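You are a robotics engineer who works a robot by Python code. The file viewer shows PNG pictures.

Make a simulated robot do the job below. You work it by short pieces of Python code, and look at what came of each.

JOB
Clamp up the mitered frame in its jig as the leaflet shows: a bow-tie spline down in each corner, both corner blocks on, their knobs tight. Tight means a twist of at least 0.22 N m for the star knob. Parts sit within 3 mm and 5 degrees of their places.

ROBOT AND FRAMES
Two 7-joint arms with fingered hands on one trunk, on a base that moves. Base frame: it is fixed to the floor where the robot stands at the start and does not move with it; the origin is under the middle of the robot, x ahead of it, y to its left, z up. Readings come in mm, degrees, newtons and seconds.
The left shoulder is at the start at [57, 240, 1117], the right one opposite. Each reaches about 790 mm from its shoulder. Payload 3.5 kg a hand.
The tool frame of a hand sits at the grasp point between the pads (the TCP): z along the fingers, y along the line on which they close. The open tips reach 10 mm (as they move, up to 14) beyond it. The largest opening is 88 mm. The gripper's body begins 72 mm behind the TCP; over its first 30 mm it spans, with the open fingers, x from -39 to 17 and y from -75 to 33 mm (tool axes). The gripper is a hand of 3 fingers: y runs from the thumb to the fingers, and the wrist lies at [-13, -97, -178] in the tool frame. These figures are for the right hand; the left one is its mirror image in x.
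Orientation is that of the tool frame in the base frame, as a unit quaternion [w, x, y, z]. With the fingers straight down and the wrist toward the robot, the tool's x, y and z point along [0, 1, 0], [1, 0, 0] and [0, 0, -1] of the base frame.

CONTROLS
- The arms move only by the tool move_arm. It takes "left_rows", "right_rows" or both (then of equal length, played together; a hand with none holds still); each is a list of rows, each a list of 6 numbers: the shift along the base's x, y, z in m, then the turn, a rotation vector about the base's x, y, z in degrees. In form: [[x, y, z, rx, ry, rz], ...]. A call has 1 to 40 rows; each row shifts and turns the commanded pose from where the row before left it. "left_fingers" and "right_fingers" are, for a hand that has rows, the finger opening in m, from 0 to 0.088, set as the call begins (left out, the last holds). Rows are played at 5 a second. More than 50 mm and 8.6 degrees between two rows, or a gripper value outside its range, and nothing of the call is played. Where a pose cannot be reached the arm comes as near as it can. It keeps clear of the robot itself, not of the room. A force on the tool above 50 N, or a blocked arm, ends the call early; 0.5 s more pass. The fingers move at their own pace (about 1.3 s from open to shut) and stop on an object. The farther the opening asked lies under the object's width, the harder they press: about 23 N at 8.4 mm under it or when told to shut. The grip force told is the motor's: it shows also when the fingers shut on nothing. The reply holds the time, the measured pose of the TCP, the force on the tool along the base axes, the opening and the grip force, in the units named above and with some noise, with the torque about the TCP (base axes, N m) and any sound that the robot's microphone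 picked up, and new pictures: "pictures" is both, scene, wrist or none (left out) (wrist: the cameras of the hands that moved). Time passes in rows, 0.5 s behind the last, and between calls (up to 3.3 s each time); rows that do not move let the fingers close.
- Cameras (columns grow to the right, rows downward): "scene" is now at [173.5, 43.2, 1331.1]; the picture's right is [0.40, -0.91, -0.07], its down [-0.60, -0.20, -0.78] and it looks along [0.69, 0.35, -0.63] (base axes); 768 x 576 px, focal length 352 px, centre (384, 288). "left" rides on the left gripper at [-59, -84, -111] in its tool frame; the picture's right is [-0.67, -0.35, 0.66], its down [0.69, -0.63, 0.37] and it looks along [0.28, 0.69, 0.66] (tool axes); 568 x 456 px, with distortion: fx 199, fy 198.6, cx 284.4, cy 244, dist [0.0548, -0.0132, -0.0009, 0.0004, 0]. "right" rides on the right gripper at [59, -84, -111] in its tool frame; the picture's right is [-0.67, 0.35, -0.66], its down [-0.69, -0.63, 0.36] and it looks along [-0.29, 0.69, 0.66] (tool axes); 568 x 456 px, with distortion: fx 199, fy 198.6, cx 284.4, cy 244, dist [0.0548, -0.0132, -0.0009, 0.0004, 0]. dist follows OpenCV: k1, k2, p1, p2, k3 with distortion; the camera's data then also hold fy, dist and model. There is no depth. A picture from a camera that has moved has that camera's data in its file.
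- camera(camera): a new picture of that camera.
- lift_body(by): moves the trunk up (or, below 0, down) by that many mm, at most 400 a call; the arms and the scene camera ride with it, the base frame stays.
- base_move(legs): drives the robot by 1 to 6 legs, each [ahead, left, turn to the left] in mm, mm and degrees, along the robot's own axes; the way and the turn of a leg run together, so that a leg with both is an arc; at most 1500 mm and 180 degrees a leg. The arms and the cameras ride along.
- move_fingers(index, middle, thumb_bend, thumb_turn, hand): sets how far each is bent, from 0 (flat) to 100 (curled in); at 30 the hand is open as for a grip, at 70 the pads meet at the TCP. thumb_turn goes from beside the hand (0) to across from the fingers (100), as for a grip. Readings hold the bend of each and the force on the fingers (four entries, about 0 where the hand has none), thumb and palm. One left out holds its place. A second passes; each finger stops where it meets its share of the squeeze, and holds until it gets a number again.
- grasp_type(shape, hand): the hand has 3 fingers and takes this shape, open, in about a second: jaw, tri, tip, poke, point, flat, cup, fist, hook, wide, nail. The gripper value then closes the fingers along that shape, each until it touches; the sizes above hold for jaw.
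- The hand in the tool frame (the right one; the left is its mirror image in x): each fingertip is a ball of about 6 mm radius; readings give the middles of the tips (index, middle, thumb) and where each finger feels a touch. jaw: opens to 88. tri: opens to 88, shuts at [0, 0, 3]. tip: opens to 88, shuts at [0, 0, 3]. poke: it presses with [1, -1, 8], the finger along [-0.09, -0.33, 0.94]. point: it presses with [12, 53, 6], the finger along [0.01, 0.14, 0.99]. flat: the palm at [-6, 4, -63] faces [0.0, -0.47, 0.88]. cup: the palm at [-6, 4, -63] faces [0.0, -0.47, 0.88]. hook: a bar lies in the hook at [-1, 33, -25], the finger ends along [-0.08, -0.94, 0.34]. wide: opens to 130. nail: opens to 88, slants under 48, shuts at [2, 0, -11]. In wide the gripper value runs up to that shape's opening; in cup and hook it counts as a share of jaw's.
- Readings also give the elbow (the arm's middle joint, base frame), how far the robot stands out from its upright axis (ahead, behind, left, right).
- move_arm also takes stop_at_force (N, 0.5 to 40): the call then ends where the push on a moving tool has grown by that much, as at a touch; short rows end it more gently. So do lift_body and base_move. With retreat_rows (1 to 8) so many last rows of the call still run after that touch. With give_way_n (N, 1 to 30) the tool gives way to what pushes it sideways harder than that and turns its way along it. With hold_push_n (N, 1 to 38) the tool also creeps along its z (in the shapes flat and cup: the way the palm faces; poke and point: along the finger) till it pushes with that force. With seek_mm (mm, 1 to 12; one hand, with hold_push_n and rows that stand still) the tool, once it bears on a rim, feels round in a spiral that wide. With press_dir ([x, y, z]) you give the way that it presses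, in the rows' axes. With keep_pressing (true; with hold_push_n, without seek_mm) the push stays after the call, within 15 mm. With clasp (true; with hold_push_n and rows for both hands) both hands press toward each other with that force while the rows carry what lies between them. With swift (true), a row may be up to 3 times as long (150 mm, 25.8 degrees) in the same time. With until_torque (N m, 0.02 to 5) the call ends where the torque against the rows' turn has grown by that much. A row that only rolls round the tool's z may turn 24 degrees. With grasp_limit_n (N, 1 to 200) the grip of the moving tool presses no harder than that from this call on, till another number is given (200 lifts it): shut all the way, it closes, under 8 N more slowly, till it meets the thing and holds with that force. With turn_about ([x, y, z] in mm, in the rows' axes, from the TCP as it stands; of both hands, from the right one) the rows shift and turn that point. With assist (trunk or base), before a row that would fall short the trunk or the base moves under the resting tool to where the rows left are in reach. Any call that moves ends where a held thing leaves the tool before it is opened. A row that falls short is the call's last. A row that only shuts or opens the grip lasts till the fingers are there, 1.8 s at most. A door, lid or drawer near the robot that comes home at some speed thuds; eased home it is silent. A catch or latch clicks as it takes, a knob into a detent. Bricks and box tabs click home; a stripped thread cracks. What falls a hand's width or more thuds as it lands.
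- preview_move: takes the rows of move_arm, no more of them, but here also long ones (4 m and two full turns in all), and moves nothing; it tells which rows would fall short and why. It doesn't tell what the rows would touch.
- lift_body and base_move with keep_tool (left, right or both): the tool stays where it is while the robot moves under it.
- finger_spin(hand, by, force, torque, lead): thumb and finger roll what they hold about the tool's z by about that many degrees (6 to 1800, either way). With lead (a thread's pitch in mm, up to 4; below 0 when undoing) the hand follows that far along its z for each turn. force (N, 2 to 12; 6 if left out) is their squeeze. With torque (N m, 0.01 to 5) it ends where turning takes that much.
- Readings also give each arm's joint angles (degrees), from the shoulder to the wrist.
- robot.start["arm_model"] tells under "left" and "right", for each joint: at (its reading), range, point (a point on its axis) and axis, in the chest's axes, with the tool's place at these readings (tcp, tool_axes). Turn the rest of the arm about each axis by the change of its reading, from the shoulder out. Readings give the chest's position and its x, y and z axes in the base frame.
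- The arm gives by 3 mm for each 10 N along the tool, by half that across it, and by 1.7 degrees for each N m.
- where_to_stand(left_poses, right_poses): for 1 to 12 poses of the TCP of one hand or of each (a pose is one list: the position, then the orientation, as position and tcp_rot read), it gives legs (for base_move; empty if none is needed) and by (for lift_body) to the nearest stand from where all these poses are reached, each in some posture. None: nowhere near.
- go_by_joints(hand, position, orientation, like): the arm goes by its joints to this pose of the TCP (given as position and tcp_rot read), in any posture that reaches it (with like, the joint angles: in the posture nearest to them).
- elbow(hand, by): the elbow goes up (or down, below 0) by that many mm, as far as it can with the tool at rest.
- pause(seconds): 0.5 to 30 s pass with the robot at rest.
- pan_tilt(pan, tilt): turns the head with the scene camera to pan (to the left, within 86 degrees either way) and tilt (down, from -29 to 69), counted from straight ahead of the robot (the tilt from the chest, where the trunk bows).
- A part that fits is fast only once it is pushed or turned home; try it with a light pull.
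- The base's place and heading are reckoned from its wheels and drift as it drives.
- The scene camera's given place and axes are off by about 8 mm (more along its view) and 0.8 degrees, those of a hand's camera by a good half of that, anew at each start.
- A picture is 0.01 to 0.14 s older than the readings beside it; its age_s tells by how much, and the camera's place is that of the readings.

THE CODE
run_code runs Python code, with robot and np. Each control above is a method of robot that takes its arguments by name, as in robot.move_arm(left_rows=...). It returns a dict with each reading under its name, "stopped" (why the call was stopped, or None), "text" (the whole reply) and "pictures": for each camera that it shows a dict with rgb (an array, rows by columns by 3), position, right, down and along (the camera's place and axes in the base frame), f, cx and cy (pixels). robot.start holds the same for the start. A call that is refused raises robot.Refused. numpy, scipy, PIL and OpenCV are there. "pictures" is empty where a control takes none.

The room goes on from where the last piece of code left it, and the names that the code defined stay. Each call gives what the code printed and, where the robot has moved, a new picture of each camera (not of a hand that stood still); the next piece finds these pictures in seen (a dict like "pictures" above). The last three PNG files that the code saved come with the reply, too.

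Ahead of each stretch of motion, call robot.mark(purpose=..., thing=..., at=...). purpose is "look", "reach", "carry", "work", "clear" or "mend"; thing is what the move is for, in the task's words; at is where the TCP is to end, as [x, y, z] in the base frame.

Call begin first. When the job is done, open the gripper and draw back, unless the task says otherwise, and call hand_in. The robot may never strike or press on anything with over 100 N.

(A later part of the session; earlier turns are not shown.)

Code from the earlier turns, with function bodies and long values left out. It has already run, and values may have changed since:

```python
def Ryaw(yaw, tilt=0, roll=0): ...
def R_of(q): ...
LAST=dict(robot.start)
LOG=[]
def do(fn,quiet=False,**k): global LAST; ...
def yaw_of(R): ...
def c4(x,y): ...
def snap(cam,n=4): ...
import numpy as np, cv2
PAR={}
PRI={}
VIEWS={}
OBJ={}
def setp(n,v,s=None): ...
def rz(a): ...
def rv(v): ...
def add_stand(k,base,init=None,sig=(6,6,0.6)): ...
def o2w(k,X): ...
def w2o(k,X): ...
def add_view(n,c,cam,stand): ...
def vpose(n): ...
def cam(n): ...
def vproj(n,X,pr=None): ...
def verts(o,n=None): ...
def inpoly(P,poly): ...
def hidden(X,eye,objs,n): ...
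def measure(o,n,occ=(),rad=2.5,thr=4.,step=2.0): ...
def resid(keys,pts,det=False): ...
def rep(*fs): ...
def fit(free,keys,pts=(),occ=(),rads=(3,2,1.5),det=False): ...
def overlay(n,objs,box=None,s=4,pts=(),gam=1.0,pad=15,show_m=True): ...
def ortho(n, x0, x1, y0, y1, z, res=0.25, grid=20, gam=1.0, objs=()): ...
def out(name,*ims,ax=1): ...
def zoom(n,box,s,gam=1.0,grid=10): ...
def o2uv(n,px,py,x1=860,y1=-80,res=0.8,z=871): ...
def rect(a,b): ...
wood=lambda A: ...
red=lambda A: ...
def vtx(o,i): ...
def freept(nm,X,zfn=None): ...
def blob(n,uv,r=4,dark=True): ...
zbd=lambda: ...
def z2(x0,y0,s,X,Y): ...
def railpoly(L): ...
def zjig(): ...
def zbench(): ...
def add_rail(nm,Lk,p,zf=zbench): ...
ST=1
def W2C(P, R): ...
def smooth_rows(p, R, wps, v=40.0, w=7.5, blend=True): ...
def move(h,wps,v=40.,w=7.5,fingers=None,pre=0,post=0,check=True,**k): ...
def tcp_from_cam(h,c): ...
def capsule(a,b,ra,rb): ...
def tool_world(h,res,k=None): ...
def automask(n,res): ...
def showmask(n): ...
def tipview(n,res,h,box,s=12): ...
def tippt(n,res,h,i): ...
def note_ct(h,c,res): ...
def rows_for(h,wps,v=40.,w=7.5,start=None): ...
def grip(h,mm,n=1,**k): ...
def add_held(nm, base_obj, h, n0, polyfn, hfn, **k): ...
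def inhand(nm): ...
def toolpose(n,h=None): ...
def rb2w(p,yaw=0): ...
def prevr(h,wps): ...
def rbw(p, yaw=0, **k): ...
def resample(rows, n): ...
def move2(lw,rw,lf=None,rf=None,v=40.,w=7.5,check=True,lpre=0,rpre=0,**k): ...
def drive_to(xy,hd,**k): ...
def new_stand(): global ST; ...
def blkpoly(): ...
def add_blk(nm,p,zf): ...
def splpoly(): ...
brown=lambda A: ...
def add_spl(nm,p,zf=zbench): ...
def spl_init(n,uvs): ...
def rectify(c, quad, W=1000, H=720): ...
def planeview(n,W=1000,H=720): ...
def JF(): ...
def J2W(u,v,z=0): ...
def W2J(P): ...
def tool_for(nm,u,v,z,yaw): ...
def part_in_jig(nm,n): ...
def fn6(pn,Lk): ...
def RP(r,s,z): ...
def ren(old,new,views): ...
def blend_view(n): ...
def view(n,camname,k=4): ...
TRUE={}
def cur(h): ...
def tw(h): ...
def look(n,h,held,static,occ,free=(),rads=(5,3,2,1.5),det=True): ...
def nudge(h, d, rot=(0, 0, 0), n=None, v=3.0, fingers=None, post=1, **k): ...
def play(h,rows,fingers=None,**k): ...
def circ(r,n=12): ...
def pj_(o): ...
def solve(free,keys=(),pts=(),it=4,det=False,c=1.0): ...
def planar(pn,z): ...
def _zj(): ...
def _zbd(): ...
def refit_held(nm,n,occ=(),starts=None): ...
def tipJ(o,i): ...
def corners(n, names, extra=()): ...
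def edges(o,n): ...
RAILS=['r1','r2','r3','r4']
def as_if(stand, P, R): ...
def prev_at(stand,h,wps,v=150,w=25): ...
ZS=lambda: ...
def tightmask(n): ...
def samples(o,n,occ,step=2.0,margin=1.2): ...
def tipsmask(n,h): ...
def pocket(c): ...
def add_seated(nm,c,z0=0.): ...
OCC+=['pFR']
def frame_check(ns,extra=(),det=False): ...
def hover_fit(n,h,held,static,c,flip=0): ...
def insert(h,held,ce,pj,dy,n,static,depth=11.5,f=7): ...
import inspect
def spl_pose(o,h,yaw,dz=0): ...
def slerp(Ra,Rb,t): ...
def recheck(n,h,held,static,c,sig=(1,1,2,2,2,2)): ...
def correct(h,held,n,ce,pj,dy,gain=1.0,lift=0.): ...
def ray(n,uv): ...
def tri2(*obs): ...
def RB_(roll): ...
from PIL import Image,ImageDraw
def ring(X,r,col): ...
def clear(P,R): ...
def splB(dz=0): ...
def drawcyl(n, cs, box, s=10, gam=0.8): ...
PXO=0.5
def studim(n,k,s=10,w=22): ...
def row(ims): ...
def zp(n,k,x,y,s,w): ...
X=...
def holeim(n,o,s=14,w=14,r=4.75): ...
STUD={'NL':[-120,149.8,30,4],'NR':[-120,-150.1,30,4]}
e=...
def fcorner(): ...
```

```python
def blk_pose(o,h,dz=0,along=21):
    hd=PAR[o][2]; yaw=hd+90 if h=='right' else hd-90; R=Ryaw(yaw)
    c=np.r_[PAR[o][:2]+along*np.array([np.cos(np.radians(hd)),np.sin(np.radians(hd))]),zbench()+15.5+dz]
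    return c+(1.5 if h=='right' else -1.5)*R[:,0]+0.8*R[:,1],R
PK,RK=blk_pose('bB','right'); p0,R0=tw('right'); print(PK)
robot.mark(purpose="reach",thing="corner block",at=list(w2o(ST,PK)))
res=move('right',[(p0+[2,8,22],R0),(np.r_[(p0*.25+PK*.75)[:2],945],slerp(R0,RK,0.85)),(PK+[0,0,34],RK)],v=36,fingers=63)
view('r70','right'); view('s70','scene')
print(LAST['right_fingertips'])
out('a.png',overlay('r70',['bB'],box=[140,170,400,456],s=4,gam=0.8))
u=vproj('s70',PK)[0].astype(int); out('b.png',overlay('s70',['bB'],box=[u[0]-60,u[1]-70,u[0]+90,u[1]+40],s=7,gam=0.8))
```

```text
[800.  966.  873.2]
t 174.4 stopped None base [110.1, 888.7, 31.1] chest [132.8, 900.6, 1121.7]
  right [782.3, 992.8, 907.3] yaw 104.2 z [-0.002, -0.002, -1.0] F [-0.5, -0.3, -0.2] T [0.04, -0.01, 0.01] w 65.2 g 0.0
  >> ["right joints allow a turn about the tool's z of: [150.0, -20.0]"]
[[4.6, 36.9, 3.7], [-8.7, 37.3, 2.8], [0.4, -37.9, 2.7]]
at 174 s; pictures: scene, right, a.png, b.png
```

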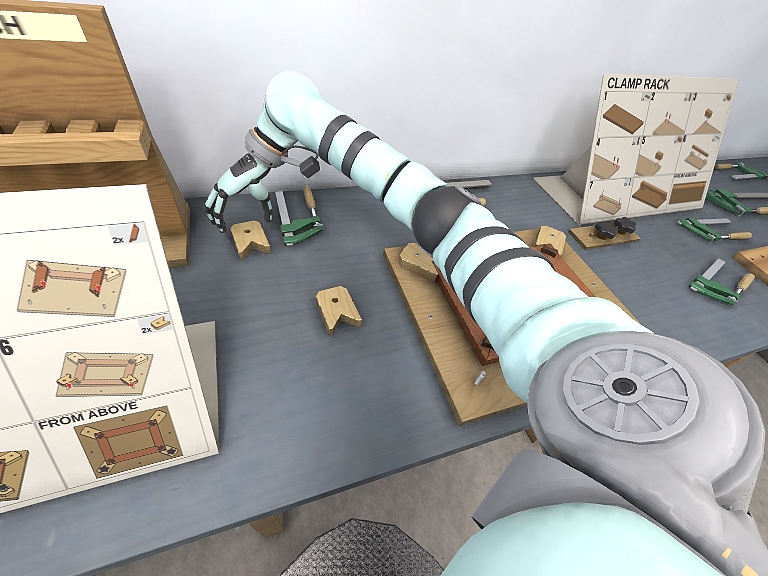

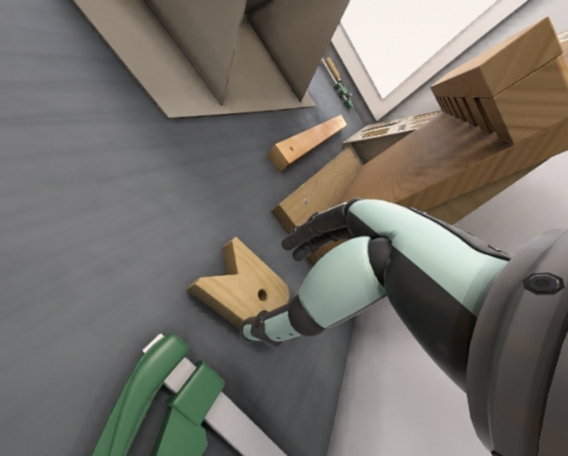

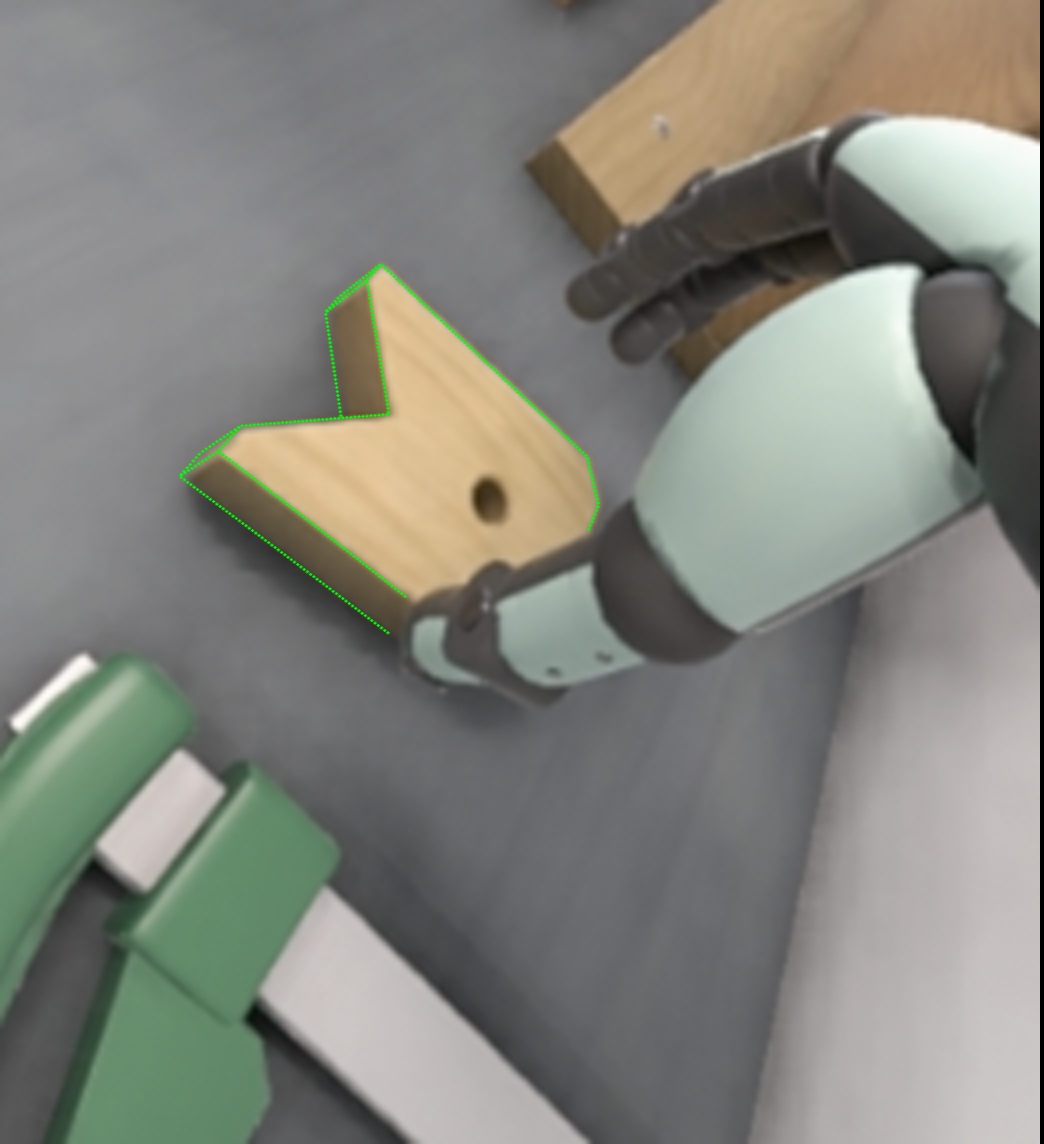

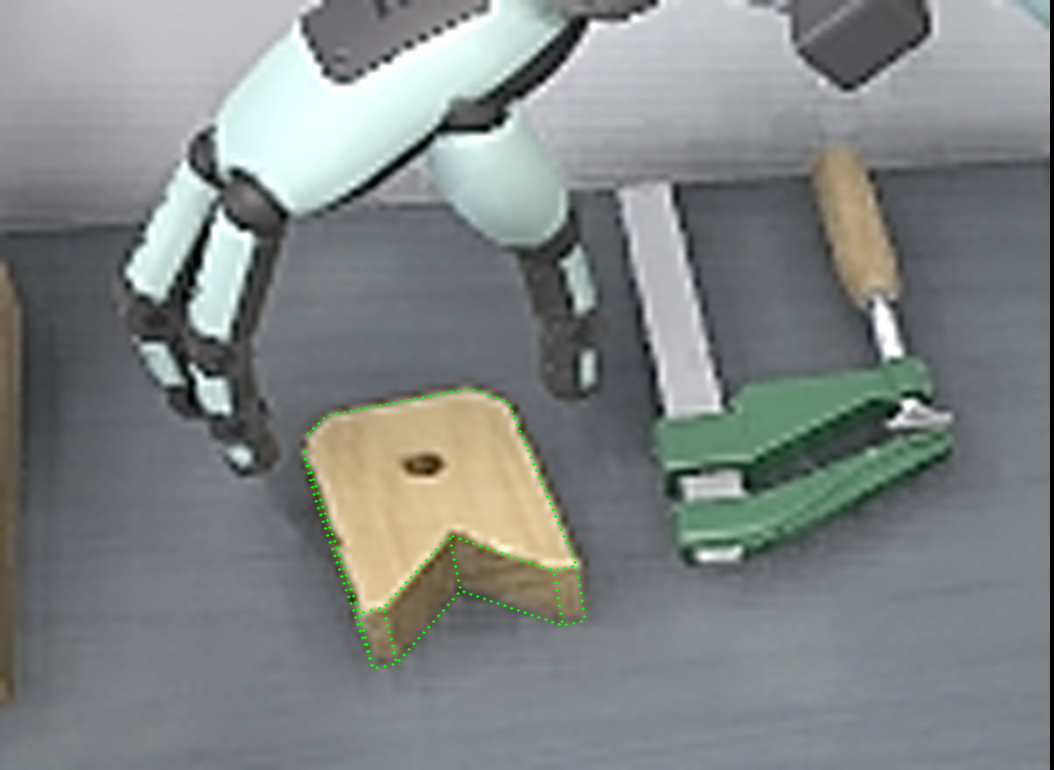

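```python
fit(['vr70'],[('bB','r70')],occ=['bB'],rads=(3,2,1.5),det=True); rep('vr70'); TRUE['right']=('r70',LAST)
PK,RK=blk_pose('bB','right'); print(tw('right')[0],PK)
res=move('right',[(PK,RK)],v=14)
res=grip('right',0,grasp_limit_n=10)
view('r71','right'); view('s71','scene'); VIEWS['s71']['mate']={'right':'r71'}; tipsmask('s71','right')
add_held('kB','bB','right','r71',blkpoly,lambda:PAR['blkH'][0],wbot=0.5); PRI['kB']=(np.zeros(6),np.array([2,3,.5,2,2,3]))
out('a.png',overlay('r71',['kB'],box=[170,180,340,370],s=6,gam=0.8))
print(VIEWS['r71'].keys())
```

```text
bB r70 164 rms 0.30 med 0.16
vr70 [-0.39, -0.58, -0.33, -0.02, -0.02, 0.07] +- [0.29, 0.26, 0.3, 0.09, 0.09, 0.09]
[799.5 965.8 907.8] [800.  966.  873.2]
t 175.8 stopped None base [110.2, 888.7, 31.1] chest [132.9, 901.0, 1121.7]
  right [783.1, 992.9, 872.3] yaw 104.6 z [-0.002, -0.0, -1.0] F [0.5, 0.0, 0.6] T [-0.03, 0.0, 0.0] w 65.2 g 0.0
  >> ["right joints allow a turn about the tool's z of: [190.0, -20.0]"]
t 177.1 stopped None base [110.1, 888.7, 31.1] chest [132.9, 901.0, 1121.7]
  right [783.0, 993.2, 872.6] yaw 104.6 z [-0.002, -0.0, -1.0] F [-0.3, -0.3, 0.0] T [0.03, 0.02, 0.03] w 49.3 g 9.9
  >> ["right joints allow a turn about the tool's z of: [190.0, -20.0]"]
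  tips [[5.3, 27.5, 4.0], [-9.6, 28.4, 3.0], [-0.2, -33.3, 3.4]] [2.0, 1.4, 0.1, 0.0, 3.6, 0.1]
dict_keys(['c', 'cam', 'st', 'R', 'p', 'res', 'blended', 'mask'])
at 177 s; pictures: scene, right, a.png
```

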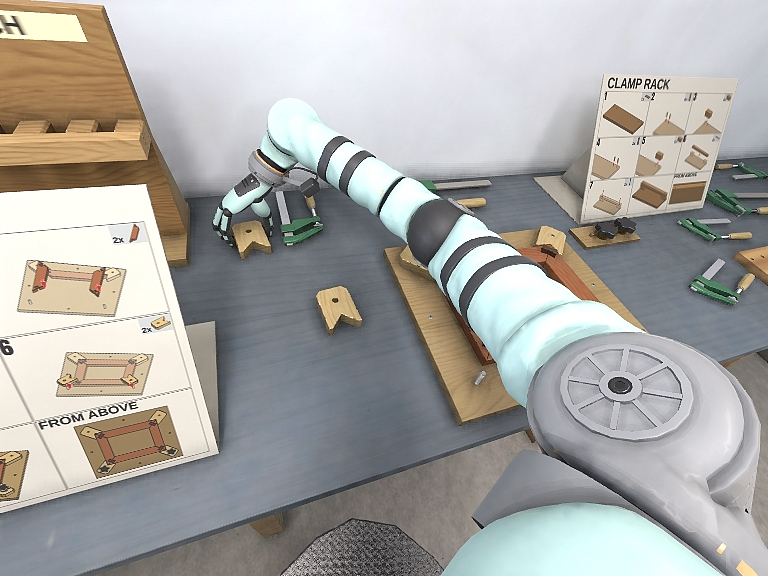

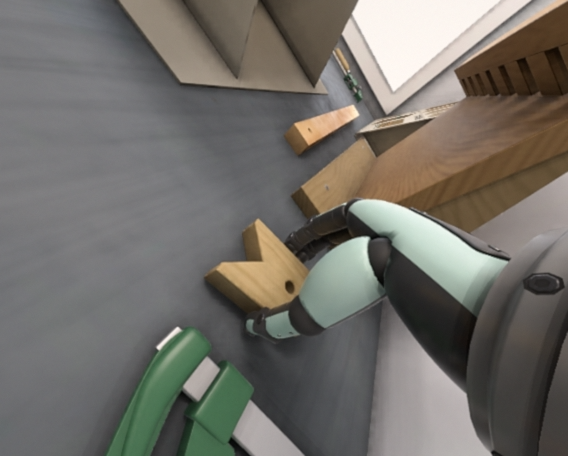

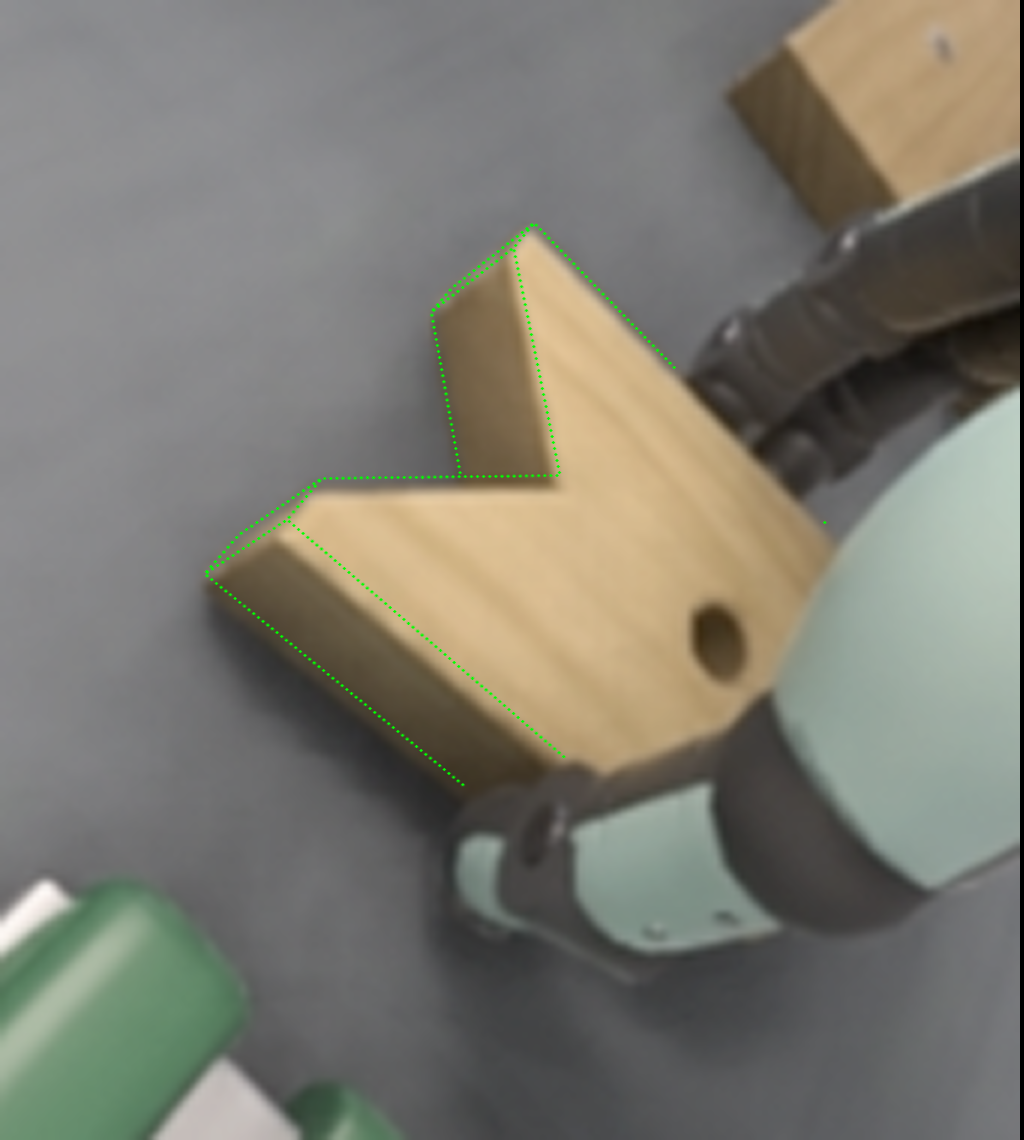

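```python
fit(['kB'],[('kB','r71')],occ=['kB'],rads=(4,2.5,1.5,1.2),det=True); rep('kB'); print(inhand('kB')[1])
seenp=set()
for fn,k,res in LOG:
    if 'right_position' not in res: continue
    for h,s in (('left',1),('right',-1)):
        if h+'_rows' not in k: continue
        bx,by,bh=res['robot x, y, heading']; Rb=rz(-bh); f=lambda X:(Rb@(np.array(X)-[bx,by,0]))*[1,s,1]
        R=R_of(res[h+'_tcp_rot']); Wp=f(np.array(res[h+'_position'])+R@[13*s,-97,-178]); E=f(res[h+'_elbow']); S=np.array([57,240,1117.])
        key=(h,)+tuple((Wp/40).round())
        if key in seenp: continue
        seenp.add(key); d=Wp-S; L=np.linalg.norm(d); d/=L; o=np.cross([0,0,1],d); o/=np.linalg.norm(o); up=np.cross(d,o); e=E-S
        if L>430: print(h,Wp.round(),round(L),'yaw',round(s*(yaw_of(R)-bh)),'along',round(e@d),'out',round(e@o),'up',round(e@up))
```

```text
kB r71 154 rms 0.28 med 0.11
kB [0.58, -1.2, -0.09, 0.74, -0.64, 0.28] +- [0.15, 0.34, 0.36, 0.32, 0.46, 0.17]
[19.4 -1.9 13.9]
right [ 477.  400. 1104.] 450 yaw -1 along 238 out 183 up -77
right [ 483.  403. 1053.] 461 yaw -1 along 244 out 175 up -71
left [ 529.  175. 1048.] 482 yaw 1 along 262 out 168 up -72
left [ 485.  153. 1087.] 438 yaw -18 along 237 out 195 up -83
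left [ 503.  148. 1084.] 457 yaw -18 along 250 out 183 up -84
left [ 473.  127. 1068.] 434 yaw -20 along 239 out 197 up -86
right [ 528.  119. 1095.] 487 yaw -1 along 264 out 159 up -85
right [ 527.  121. 1053.] 489 yaw -1 along 266 out 159 up -89
right [ 422.  -34. 1093.] 457 yaw -91 along 252 out 167 up -112
right [ 414.  -36. 1070.] 454 yaw -89 along 249 out 163 up -123
left [ 558.  504. 1092.] 567 yaw -48 along 300 out 64 up -85
right [ 567.  373. 1093.] 527 yaw 31 along 276 out 143 up -33
right [ 565.  187. 1090.] 511 yaw -86 along 273 out 144 up -83
right [ 560.  183. 1060.] 509 yaw -82 along 272 out 146 up -85
right [ 614.  354. 1085.] 570 yaw -73 along 298 out 95 up -53
right [ 615.  355. 1050.] 574 yaw -73 along 300 out 91 up -52
at 177 s; pictures: none, as the robot has not moved
```

```python
TRUE['right']=('r71',LAST); p0,R0=tw('right'); PT,RT=rbw([435,-215,990],0)
robot.mark(purpose="carry",thing="corner block",at=list(w2o(ST,J2W(-115,-145,16))))
res=move('right',[(p0+[0,0,25],R0),(p0+[-25,-8,62],slerp(R0,RT,0.1)),(PT,RT)],v=30,w=7,pre=1)
print(LAST['right_finger forces'],LAST['right_fingertips'])
view('r72','right'); fit(['kB'],[('kB','r72')],occ=['kB'],rads=(3,1.5,1.2),det=True); rep('kB')
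assert res is not None and res['stopped'] is None and abs(PAR['kB'][2])<3
res=drive_to((97,455),3.8)
print(LAST['right_finger forces'],LAST['right_fingertips'])
```

```text
t 180.3 stopped None base [110.1, 888.7, 31.1] chest [131.1, 900.1, 1120.8]
  right [594.8, 929.1, 990.6] yaw 30.8 z [0.001, -0.003, -1.0] F [-0.2, -0.2, -0.8] T [-0.02, -0.02, 0.04] w 46.9 g 10.4
  >> ["right joints allow a turn about the tool's z of: [40.0, -120.0]"]
[5.6, 3.6, 0.0, 0.0, 9.2, 0.1] [[5.1, 26.5, 2.4], [-10.1, 27.0, 2.7], [-0.2, -33.2, 2.9]]
   kB r72 151 rms 0.35 med 0.13
kB [0.43, -0.2, -0.44, 1.12, 0.15, 0.27] +- [0.15, 0.3, 0.34, 0.29, 0.46, 0.18]
leg [-150.7 -407.9] -25.309922436452126
t 183.1 stopped None base [100.5, 454.0, 6.4] chest [125.9, 460.6, 1121.0]
  left [418.8, 781.3, 999.9] yaw -48.5 z [-0.0, -0.004, -1.0] F [0.3, -0.1, 0.4] T [0.01, -0.04, 0.0] w 20.0 g 0.0
  right [557.4, 292.9, 992.4] yaw 6.3 z [-0.004, -0.007, -1.0] F [-0.9, -0.1, -1.1] T [-0.01, -0.02, -0.02] w 47.2 g 10.1
[5.7, 3.9, 0.1, 0.0, 9.5, 0.0] [[5.1, 26.5, 2.4], [-9.5, 27.0, 3.0], [1.3, -33.2, 3.3]]
at 183 s; pictures: scene, right, left
```

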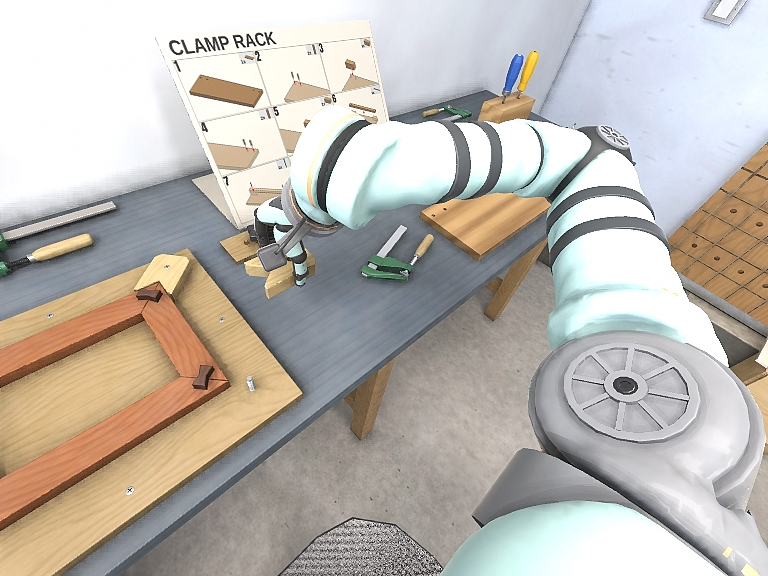

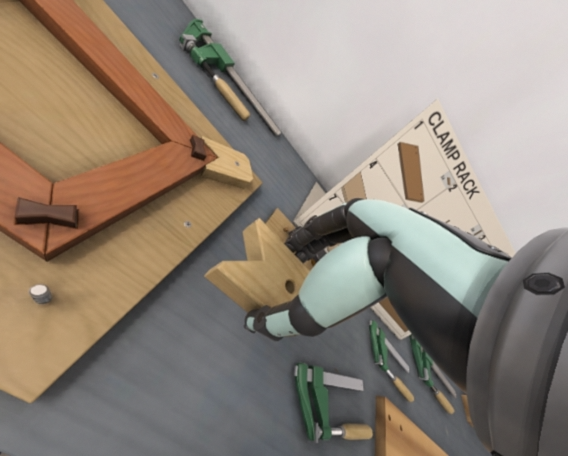

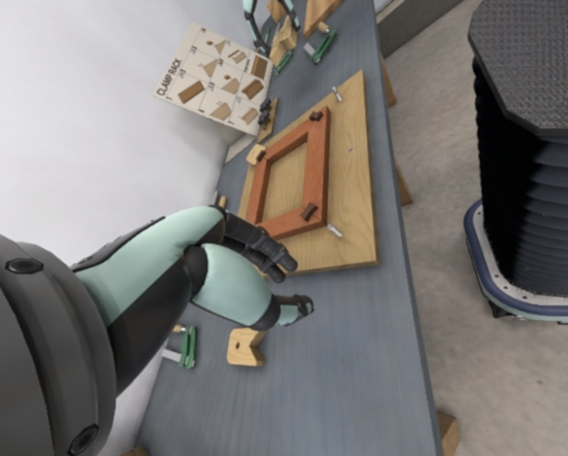

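```python
view('s73','scene'); view('r73','right'); view('l73','left'); tightmask('l73')
robot.mark(purpose="look",thing="jig",at=LAST['left_position'])
res=do('pan_tilt',pan=4,tilt=40)
view('s74','scene'); view('r74','right'); view('l74','left'); tightmask('l74')
st='st%d'%ST; rep(st)
out('a.png',overlay('s74',RAILS+['jig','bL','bR','bA'],box=[150,180,600,460],s=3,gam=0.9))
```

```text
t 184.6 stopped None base [100.6, 454.2, 6.4] chest [125.5, 458.4, 1120.6]
  left [417.7, 779.8, 1000.9] yaw -48.5 z [-0.001, -0.003, -1.0] F [0.3, 0.5, 0.0] T [-0.02, 0.02, 0.01] w 20.0 g 0.0
  right [557.5, 292.6, 990.3] yaw 6.3 z [-0.004, -0.007, -1.0] F [0.3, 0.6, -1.0] T [0.04, -0.02, 0.01] w 47.2 g 10.0
st7 [0.54, -2.77, -1.99] +-
at 185 s; pictures: scene, a.png
```

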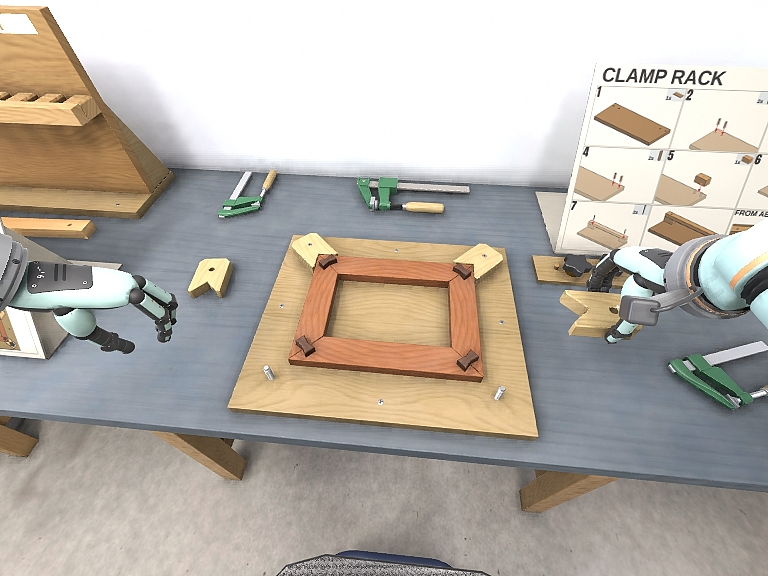

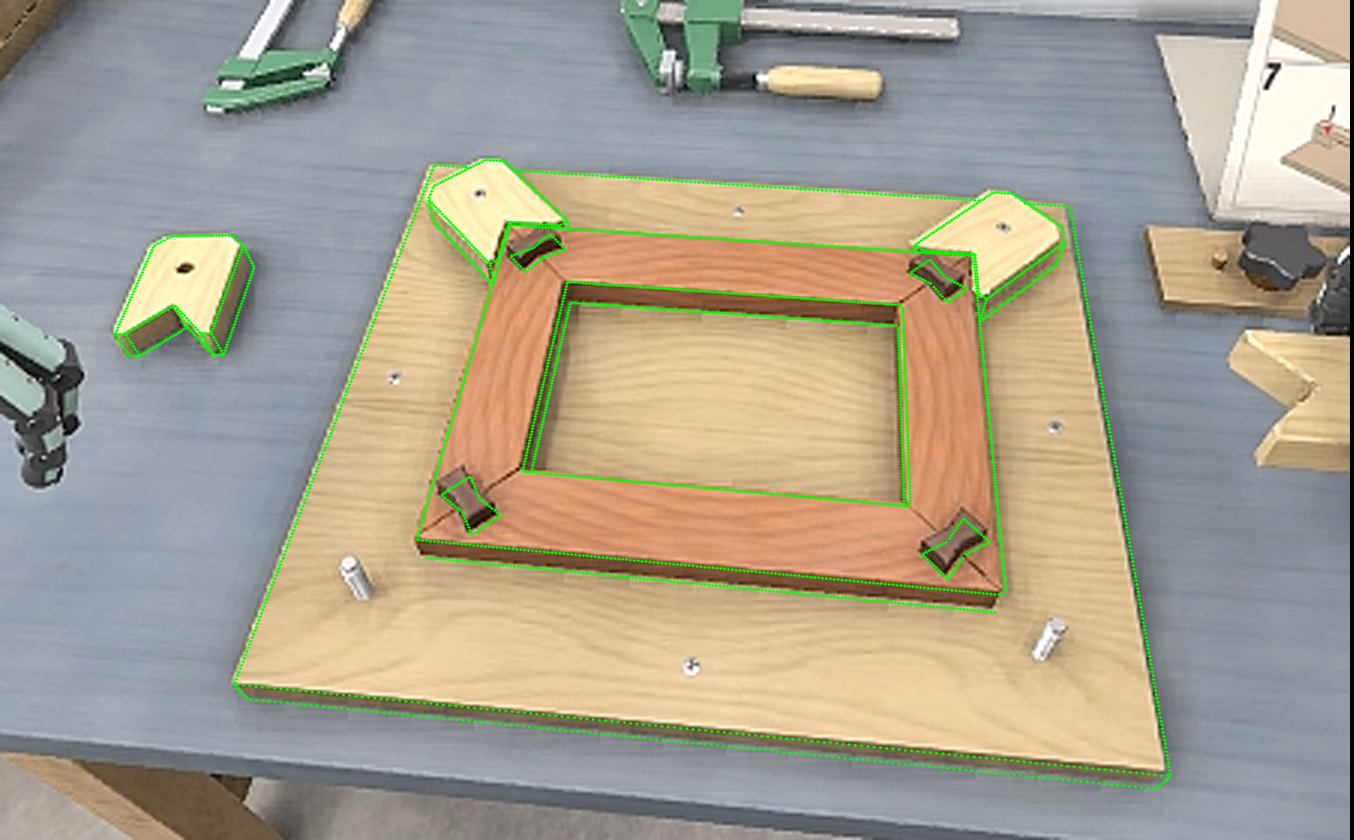

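```python
fit([st],[(o,'s74') for o in ['jig','bA','bL','bR']+RAILS],occ=OCC,rads=(4,3,2))
OC2=OCC+['kB']
VIEWS['s74']['mate']={'right':'r74'}; VIEWS['s73']['mate']={'right':'r73'}
VS=['s74','s73','r74','l74']
K=[(o,n) for n in VS for o in RAILS+['jig','bL','bR']]+[('bA','s74'),('bA','l74')]
fit([st]+['v'+n for n in VS]+RAILS+['bA'],K,occ=OC2,rads=(2.5,1.5,1.2),det=True); rep(st,'bA',*['v'+n for n in VS]); print([pj_(o) for o in RAILS]); corners(None,['r1','r2','r4','r3']); print(fcorner())
for h,n in (('left','l74'),('right','r74')): TRUE[h]=(n,LAST)
out('a.png',overlay('r74',RAILS+['jig'],box=[0,170,130,320],s=8,gam=0.8))
row([studim('r74','NR',12,16),studim('s74','NR',12,16),studim('s74','NL',12,16),studim('l74','NL',12,16)]).save('b.png')
```

```text
r1 s74 167 rms 0.32 med 0.19
   r2 s74 117 rms 0.31 med 0.13
   r3 s74 191 rms 0.24 med 0.15
   r4 s74 121 rms 0.36 med 0.21
   jig s74 295 rms 0.17 med 0.12
   bL s74 67 rms 0.29 med 0.13
   bR s74 71 rms 0.24 med 0.12
   r1 s73 134 rms 0.25 med 0.11
   r3 s73 159 rms 0.25 med 0.14
   r4 s73 104 rms 0.45 med 0.27
   jig s73 152 rms 0.15 med 0.07
   bR s73 92 rms 0.28 med 0.12
   r1 r74 147 rms 0.24 med 0.19
   r3 r74 66 rms 0.41 med 0.34
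   r4 r74 195 rms 0.24 med 0.12
   jig r74 107 rms 0.15 med 0.04
   bR r74 98 rms 0.30 med 0.17
   r1 l74 88 rms 0.21 med 0.11
   r2 l74 73 rms 0.20 med 0.09
   r3 l74 151 rms 0.21 med 0.14
   r4 l74 79 rms 0.30 med 0.15
   jig l74 275 rms 0.25 med 0.12
   bR l74 19 rms 0.23 med 0.07
   bA s74 96 rms 0.31 med 0.15
   bA l74 74 rms 0.39 med 0.16
st7 [-1.26, -3.41, -2.18] +- [0.28, 0.39, 0.04]
bA [603.65, 833.88, 10.16] +- [0.27, 0.2, 0.3]
vs74 [0.05, -0.2, -0.1, 0.02, 0.01, 0.0] +- [0.32, 0.29, 0.21, 0.03, 0.04, 0.03]
vs73 [0.13, 0.07, -0.41, 0.01, -0.01, -0.04] +- [0.3, 0.32, 0.31, 0.04, 0.04, 0.04]
vr74 [0.75, -0.41, -0.1, -0.11, 0.02, -0.08] +- [0.31, 0.33, 0.25, 0.05, 0.06, 0.04]
vl74 [0.0, -0.06, 0.01, 0.11, -0.05, -0.02] +- [0.37, 0.35, 0.33, 0.04, 0.05, 0.04]
[[80.1, 0.0, -0.14], [0.17, 109.84, 90.02], [-80.37, -0.74, -180.35], [-0.97, -110.49, -89.78]]
FL {'shear': 0.29, 'gap': 0.04, 'ang': 0.17, 'c': [80.21, 109.91, 18.21]}
NL {'shear': 0.44, 'gap': 0.27, 'ang': -0.38, 'c': [-79.7, 109.5, 18.21]}
NR {'shear': 0.06, 'gap': 0.08, 'ang': 0.57, 'c': [-80.94, -110.74, 18.21]}
FR {'shear': -0.48, 'gap': 0.68, 'ang': -0.36, 'c': [79.36, -110.06, 18.21]}
{'NL': ([-99.48, 129.34], [-99.73, 129.71]), 'NR': ([-101.08, -130.57], [-100.78, -130.79])}
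at 185 s; pictures: a.png, b.png
```

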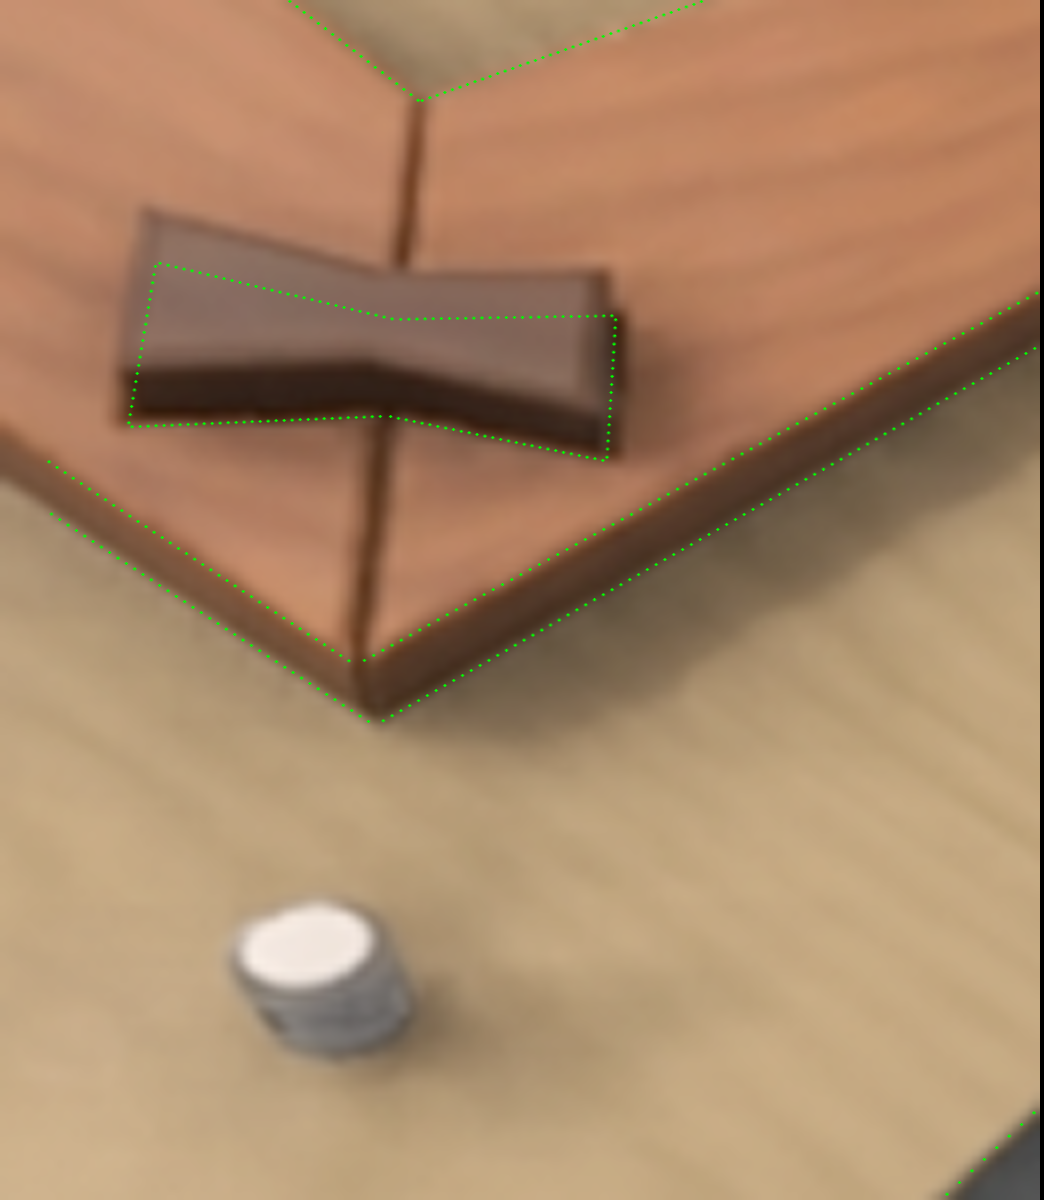

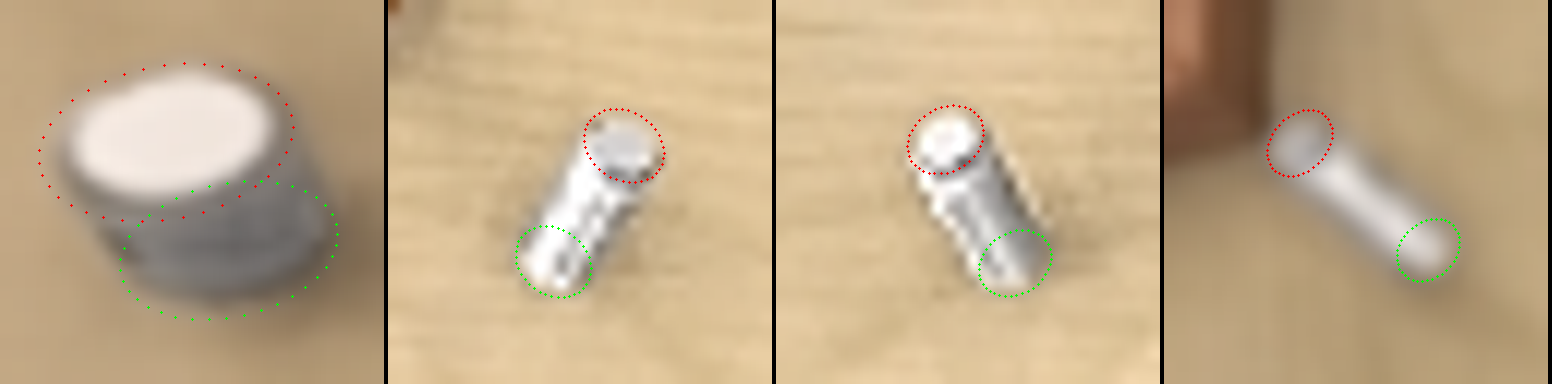

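```python
PK,RK=blk_pose('bA','left'); p0,R0=tw('left'); print(p0,PK)
robot.mark(purpose="reach",thing="corner block",at=list(w2o(ST,PK)))
res=move('left',[(np.r_[(p0*.25+PK*.75)[:2],938],slerp(R0,RK,0.85)),(PK+[0,0,34],RK)],v=32,fingers=63)
print(o2w(ST,LAST['left_elbow']))
view('l75','left')
fit(['vl75'],[('bA','l75'),('jig','l75'),('r2','l75'),('bL','l75')],occ=OCC+['bA'],rads=(3,2,1.5),det=True); rep('vl75'); TRUE['left']=('l75',LAST)
print(tw('left')[0],PK)
out('a.png',overlay('l75',['bA','jig','r2','bL'],box=[200,0,568,400],s=3,gam=0.8))
```

```text
[ 428.   764.5 1001.1] [623.  836.5 873.2]
t 186.9 stopped None base [100.6, 454.2, 6.4] chest [125.6, 457.7, 1121.9]
  left [607.6, 859.7, 906.4] yaw -77.8 z [-0.008, 0.001, -1.0] F [0.2, 1.3, -0.6] T [0.0, 0.01, -0.02] w 65.6 g 0.1
  >> ["left joints allow a turn about the tool's z of: [40.0, -230.0]"]
[349.8 883.2 987.1]
   bA l75 160 rms 0.43 med 0.13
   jig l75 197 rms 0.27 med 0.13
   r2 l75 160 rms 0.19 med 0.11
   bL l75 51 rms 0.56 med 0.37
vl75 [0.31, 0.53, -0.48, 0.14, -0.11, 0.02] +- [0.14, 0.13, 0.15, 0.03, 0.03, 0.03]
[622.  837.1 907.4] [623.  836.5 873.2]
at 187 s; pictures: scene, left, a.png
```

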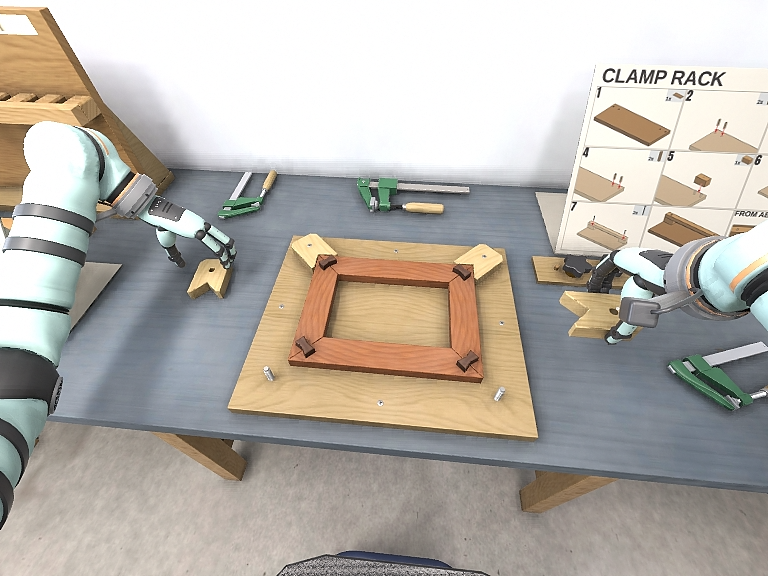

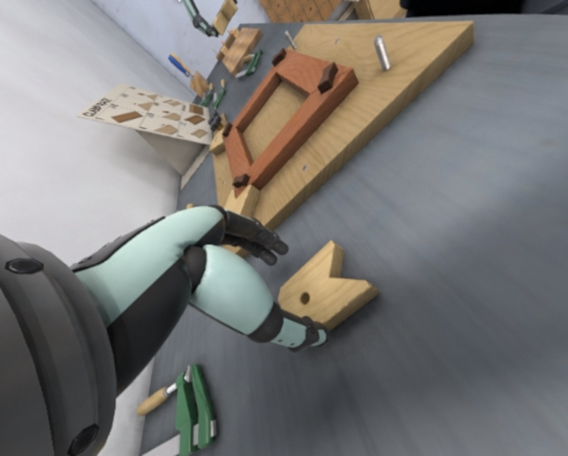

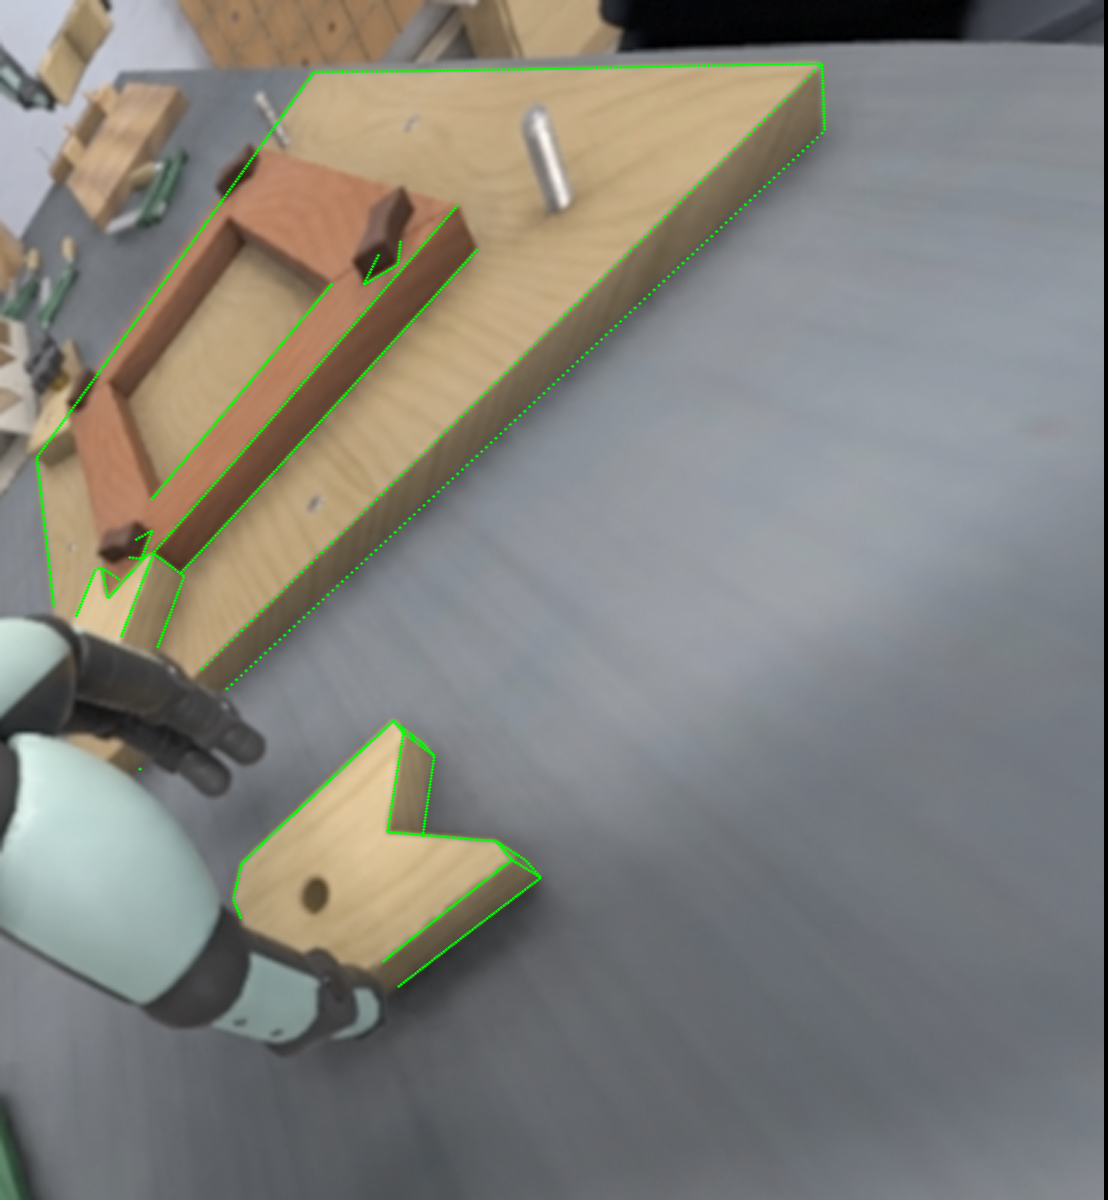

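```python
res=move('left',[(PK+0.8*RK[:,1],RK)],v=14)
res=grip('left',0,n=2,grasp_limit_n=10)
view('l76','left')
fit(['vl76'],[('jig','l76'),('r2','l76'),('bL','l76'),('r3','l76')],occ=OCC+['bA'],rads=(3,2,1.5)); TRUE['left']=('l76',LAST)
add_held('kA','bA','left','l76',blkpoly,lambda:PAR['blkH'][0],wbot=0.5); PRI['kA']=(np.zeros(6),np.array([2,3,.5,2,2,3]))
fit(['kA'],[('kA','l76')],occ=['kA'],rads=(4,2.5,1.5,1.2),det=True); rep('kA'); print(inhand('kA')[1])
out('a.png',overlay('l76',['kA'],box=[228,180,398,370],s=5,gam=0.8))
def blk_target(k,out_=0.):
    s=1 if k=='NL' else -1; a=np.radians(135*s); dv=np.array([np.cos(a),np.sin(a)])
    return np.array(STUD[k][:2])+(out_-PAR['hole'][0])*dv,135.*s
ap,hd=blk_target('NL'); PT,RT=tool_for('kA',ap[0],ap[1],36,hd); print(PT,yaw_of(RT))
p0,R0=tw('left')
wps=[(p0+[0,0,25],R0),(np.r_[(p0*.8+PT*.2)[:2],940],slerp(R0,RT,0.15)),(np.r_[(p0*.08+PT*.92)[:2],944],slerp(R0,RT,0.93)),(PT,RT)]
print(robot.preview_move(left_rows=rows_for('left',wps+[(PT-[0,0,36],RT)],v=30,w=7))['text'])
```

```text
t 188.7 stopped None base [100.6, 454.2, 6.4] chest [125.5, 457.7, 1121.0]
  left [611.6, 857.9, 872.3] yaw -77.6 z [0.004, 0.0, -1.0] F [0.0, 0.8, -0.1] T [-0.02, -0.02, 0.0] w 65.6 g 0.1
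  >> ["left joints allow a turn about the tool's z of: [60.0, -230.0]"]
t 190.2 stopped None base [100.6, 454.2, 6.4] chest [125.5, 457.7, 1121.0]
  left [611.5, 857.9, 872.2] yaw -77.6 z [0.004, 0.0, -1.0] F [0.3, 0.4, 0.0] T [0.0, 0.02, 0.0] w 50.3 g 10.1
  >> ["left joints allow a turn about the tool's z of: [60.0, -230.0]"]
  tips [[-5.4, 27.0, 3.9], [9.5, 27.6, 3.3], [-0.1, -34.1, 3.0]] [1.2, 0.6, 0.0, 0.0, 1.8, 0.1]
   kA l76 132 rms 0.30 med 0.09
kA [0.02, 0.69, 0.03, -0.62, -0.23, -0.17] +- [0.18, 0.29, 0.33, 0.31, 0.48, 0.2]
[-20.1  -3.4  14.3]
[466.  663.7 926.2] 48.93537856082843
left hand would fall short: row 20, 21, 22 (row 20: joint 4, 7 at its end (1 is at the shoulder); short by 16.0 mm and 6.0 degrees; another posture of the arm reaches the last pose; with assist the robot looks for a place from which the rows are in reach)
left fingertips at the last pose, as now bent (base frame): [[480.0, 699.0, 886.0], [469.0, 709.0, 887.0], [438.0, 653.0, 887.0]]
at 190 s; pictures: scene, left, a.png
```

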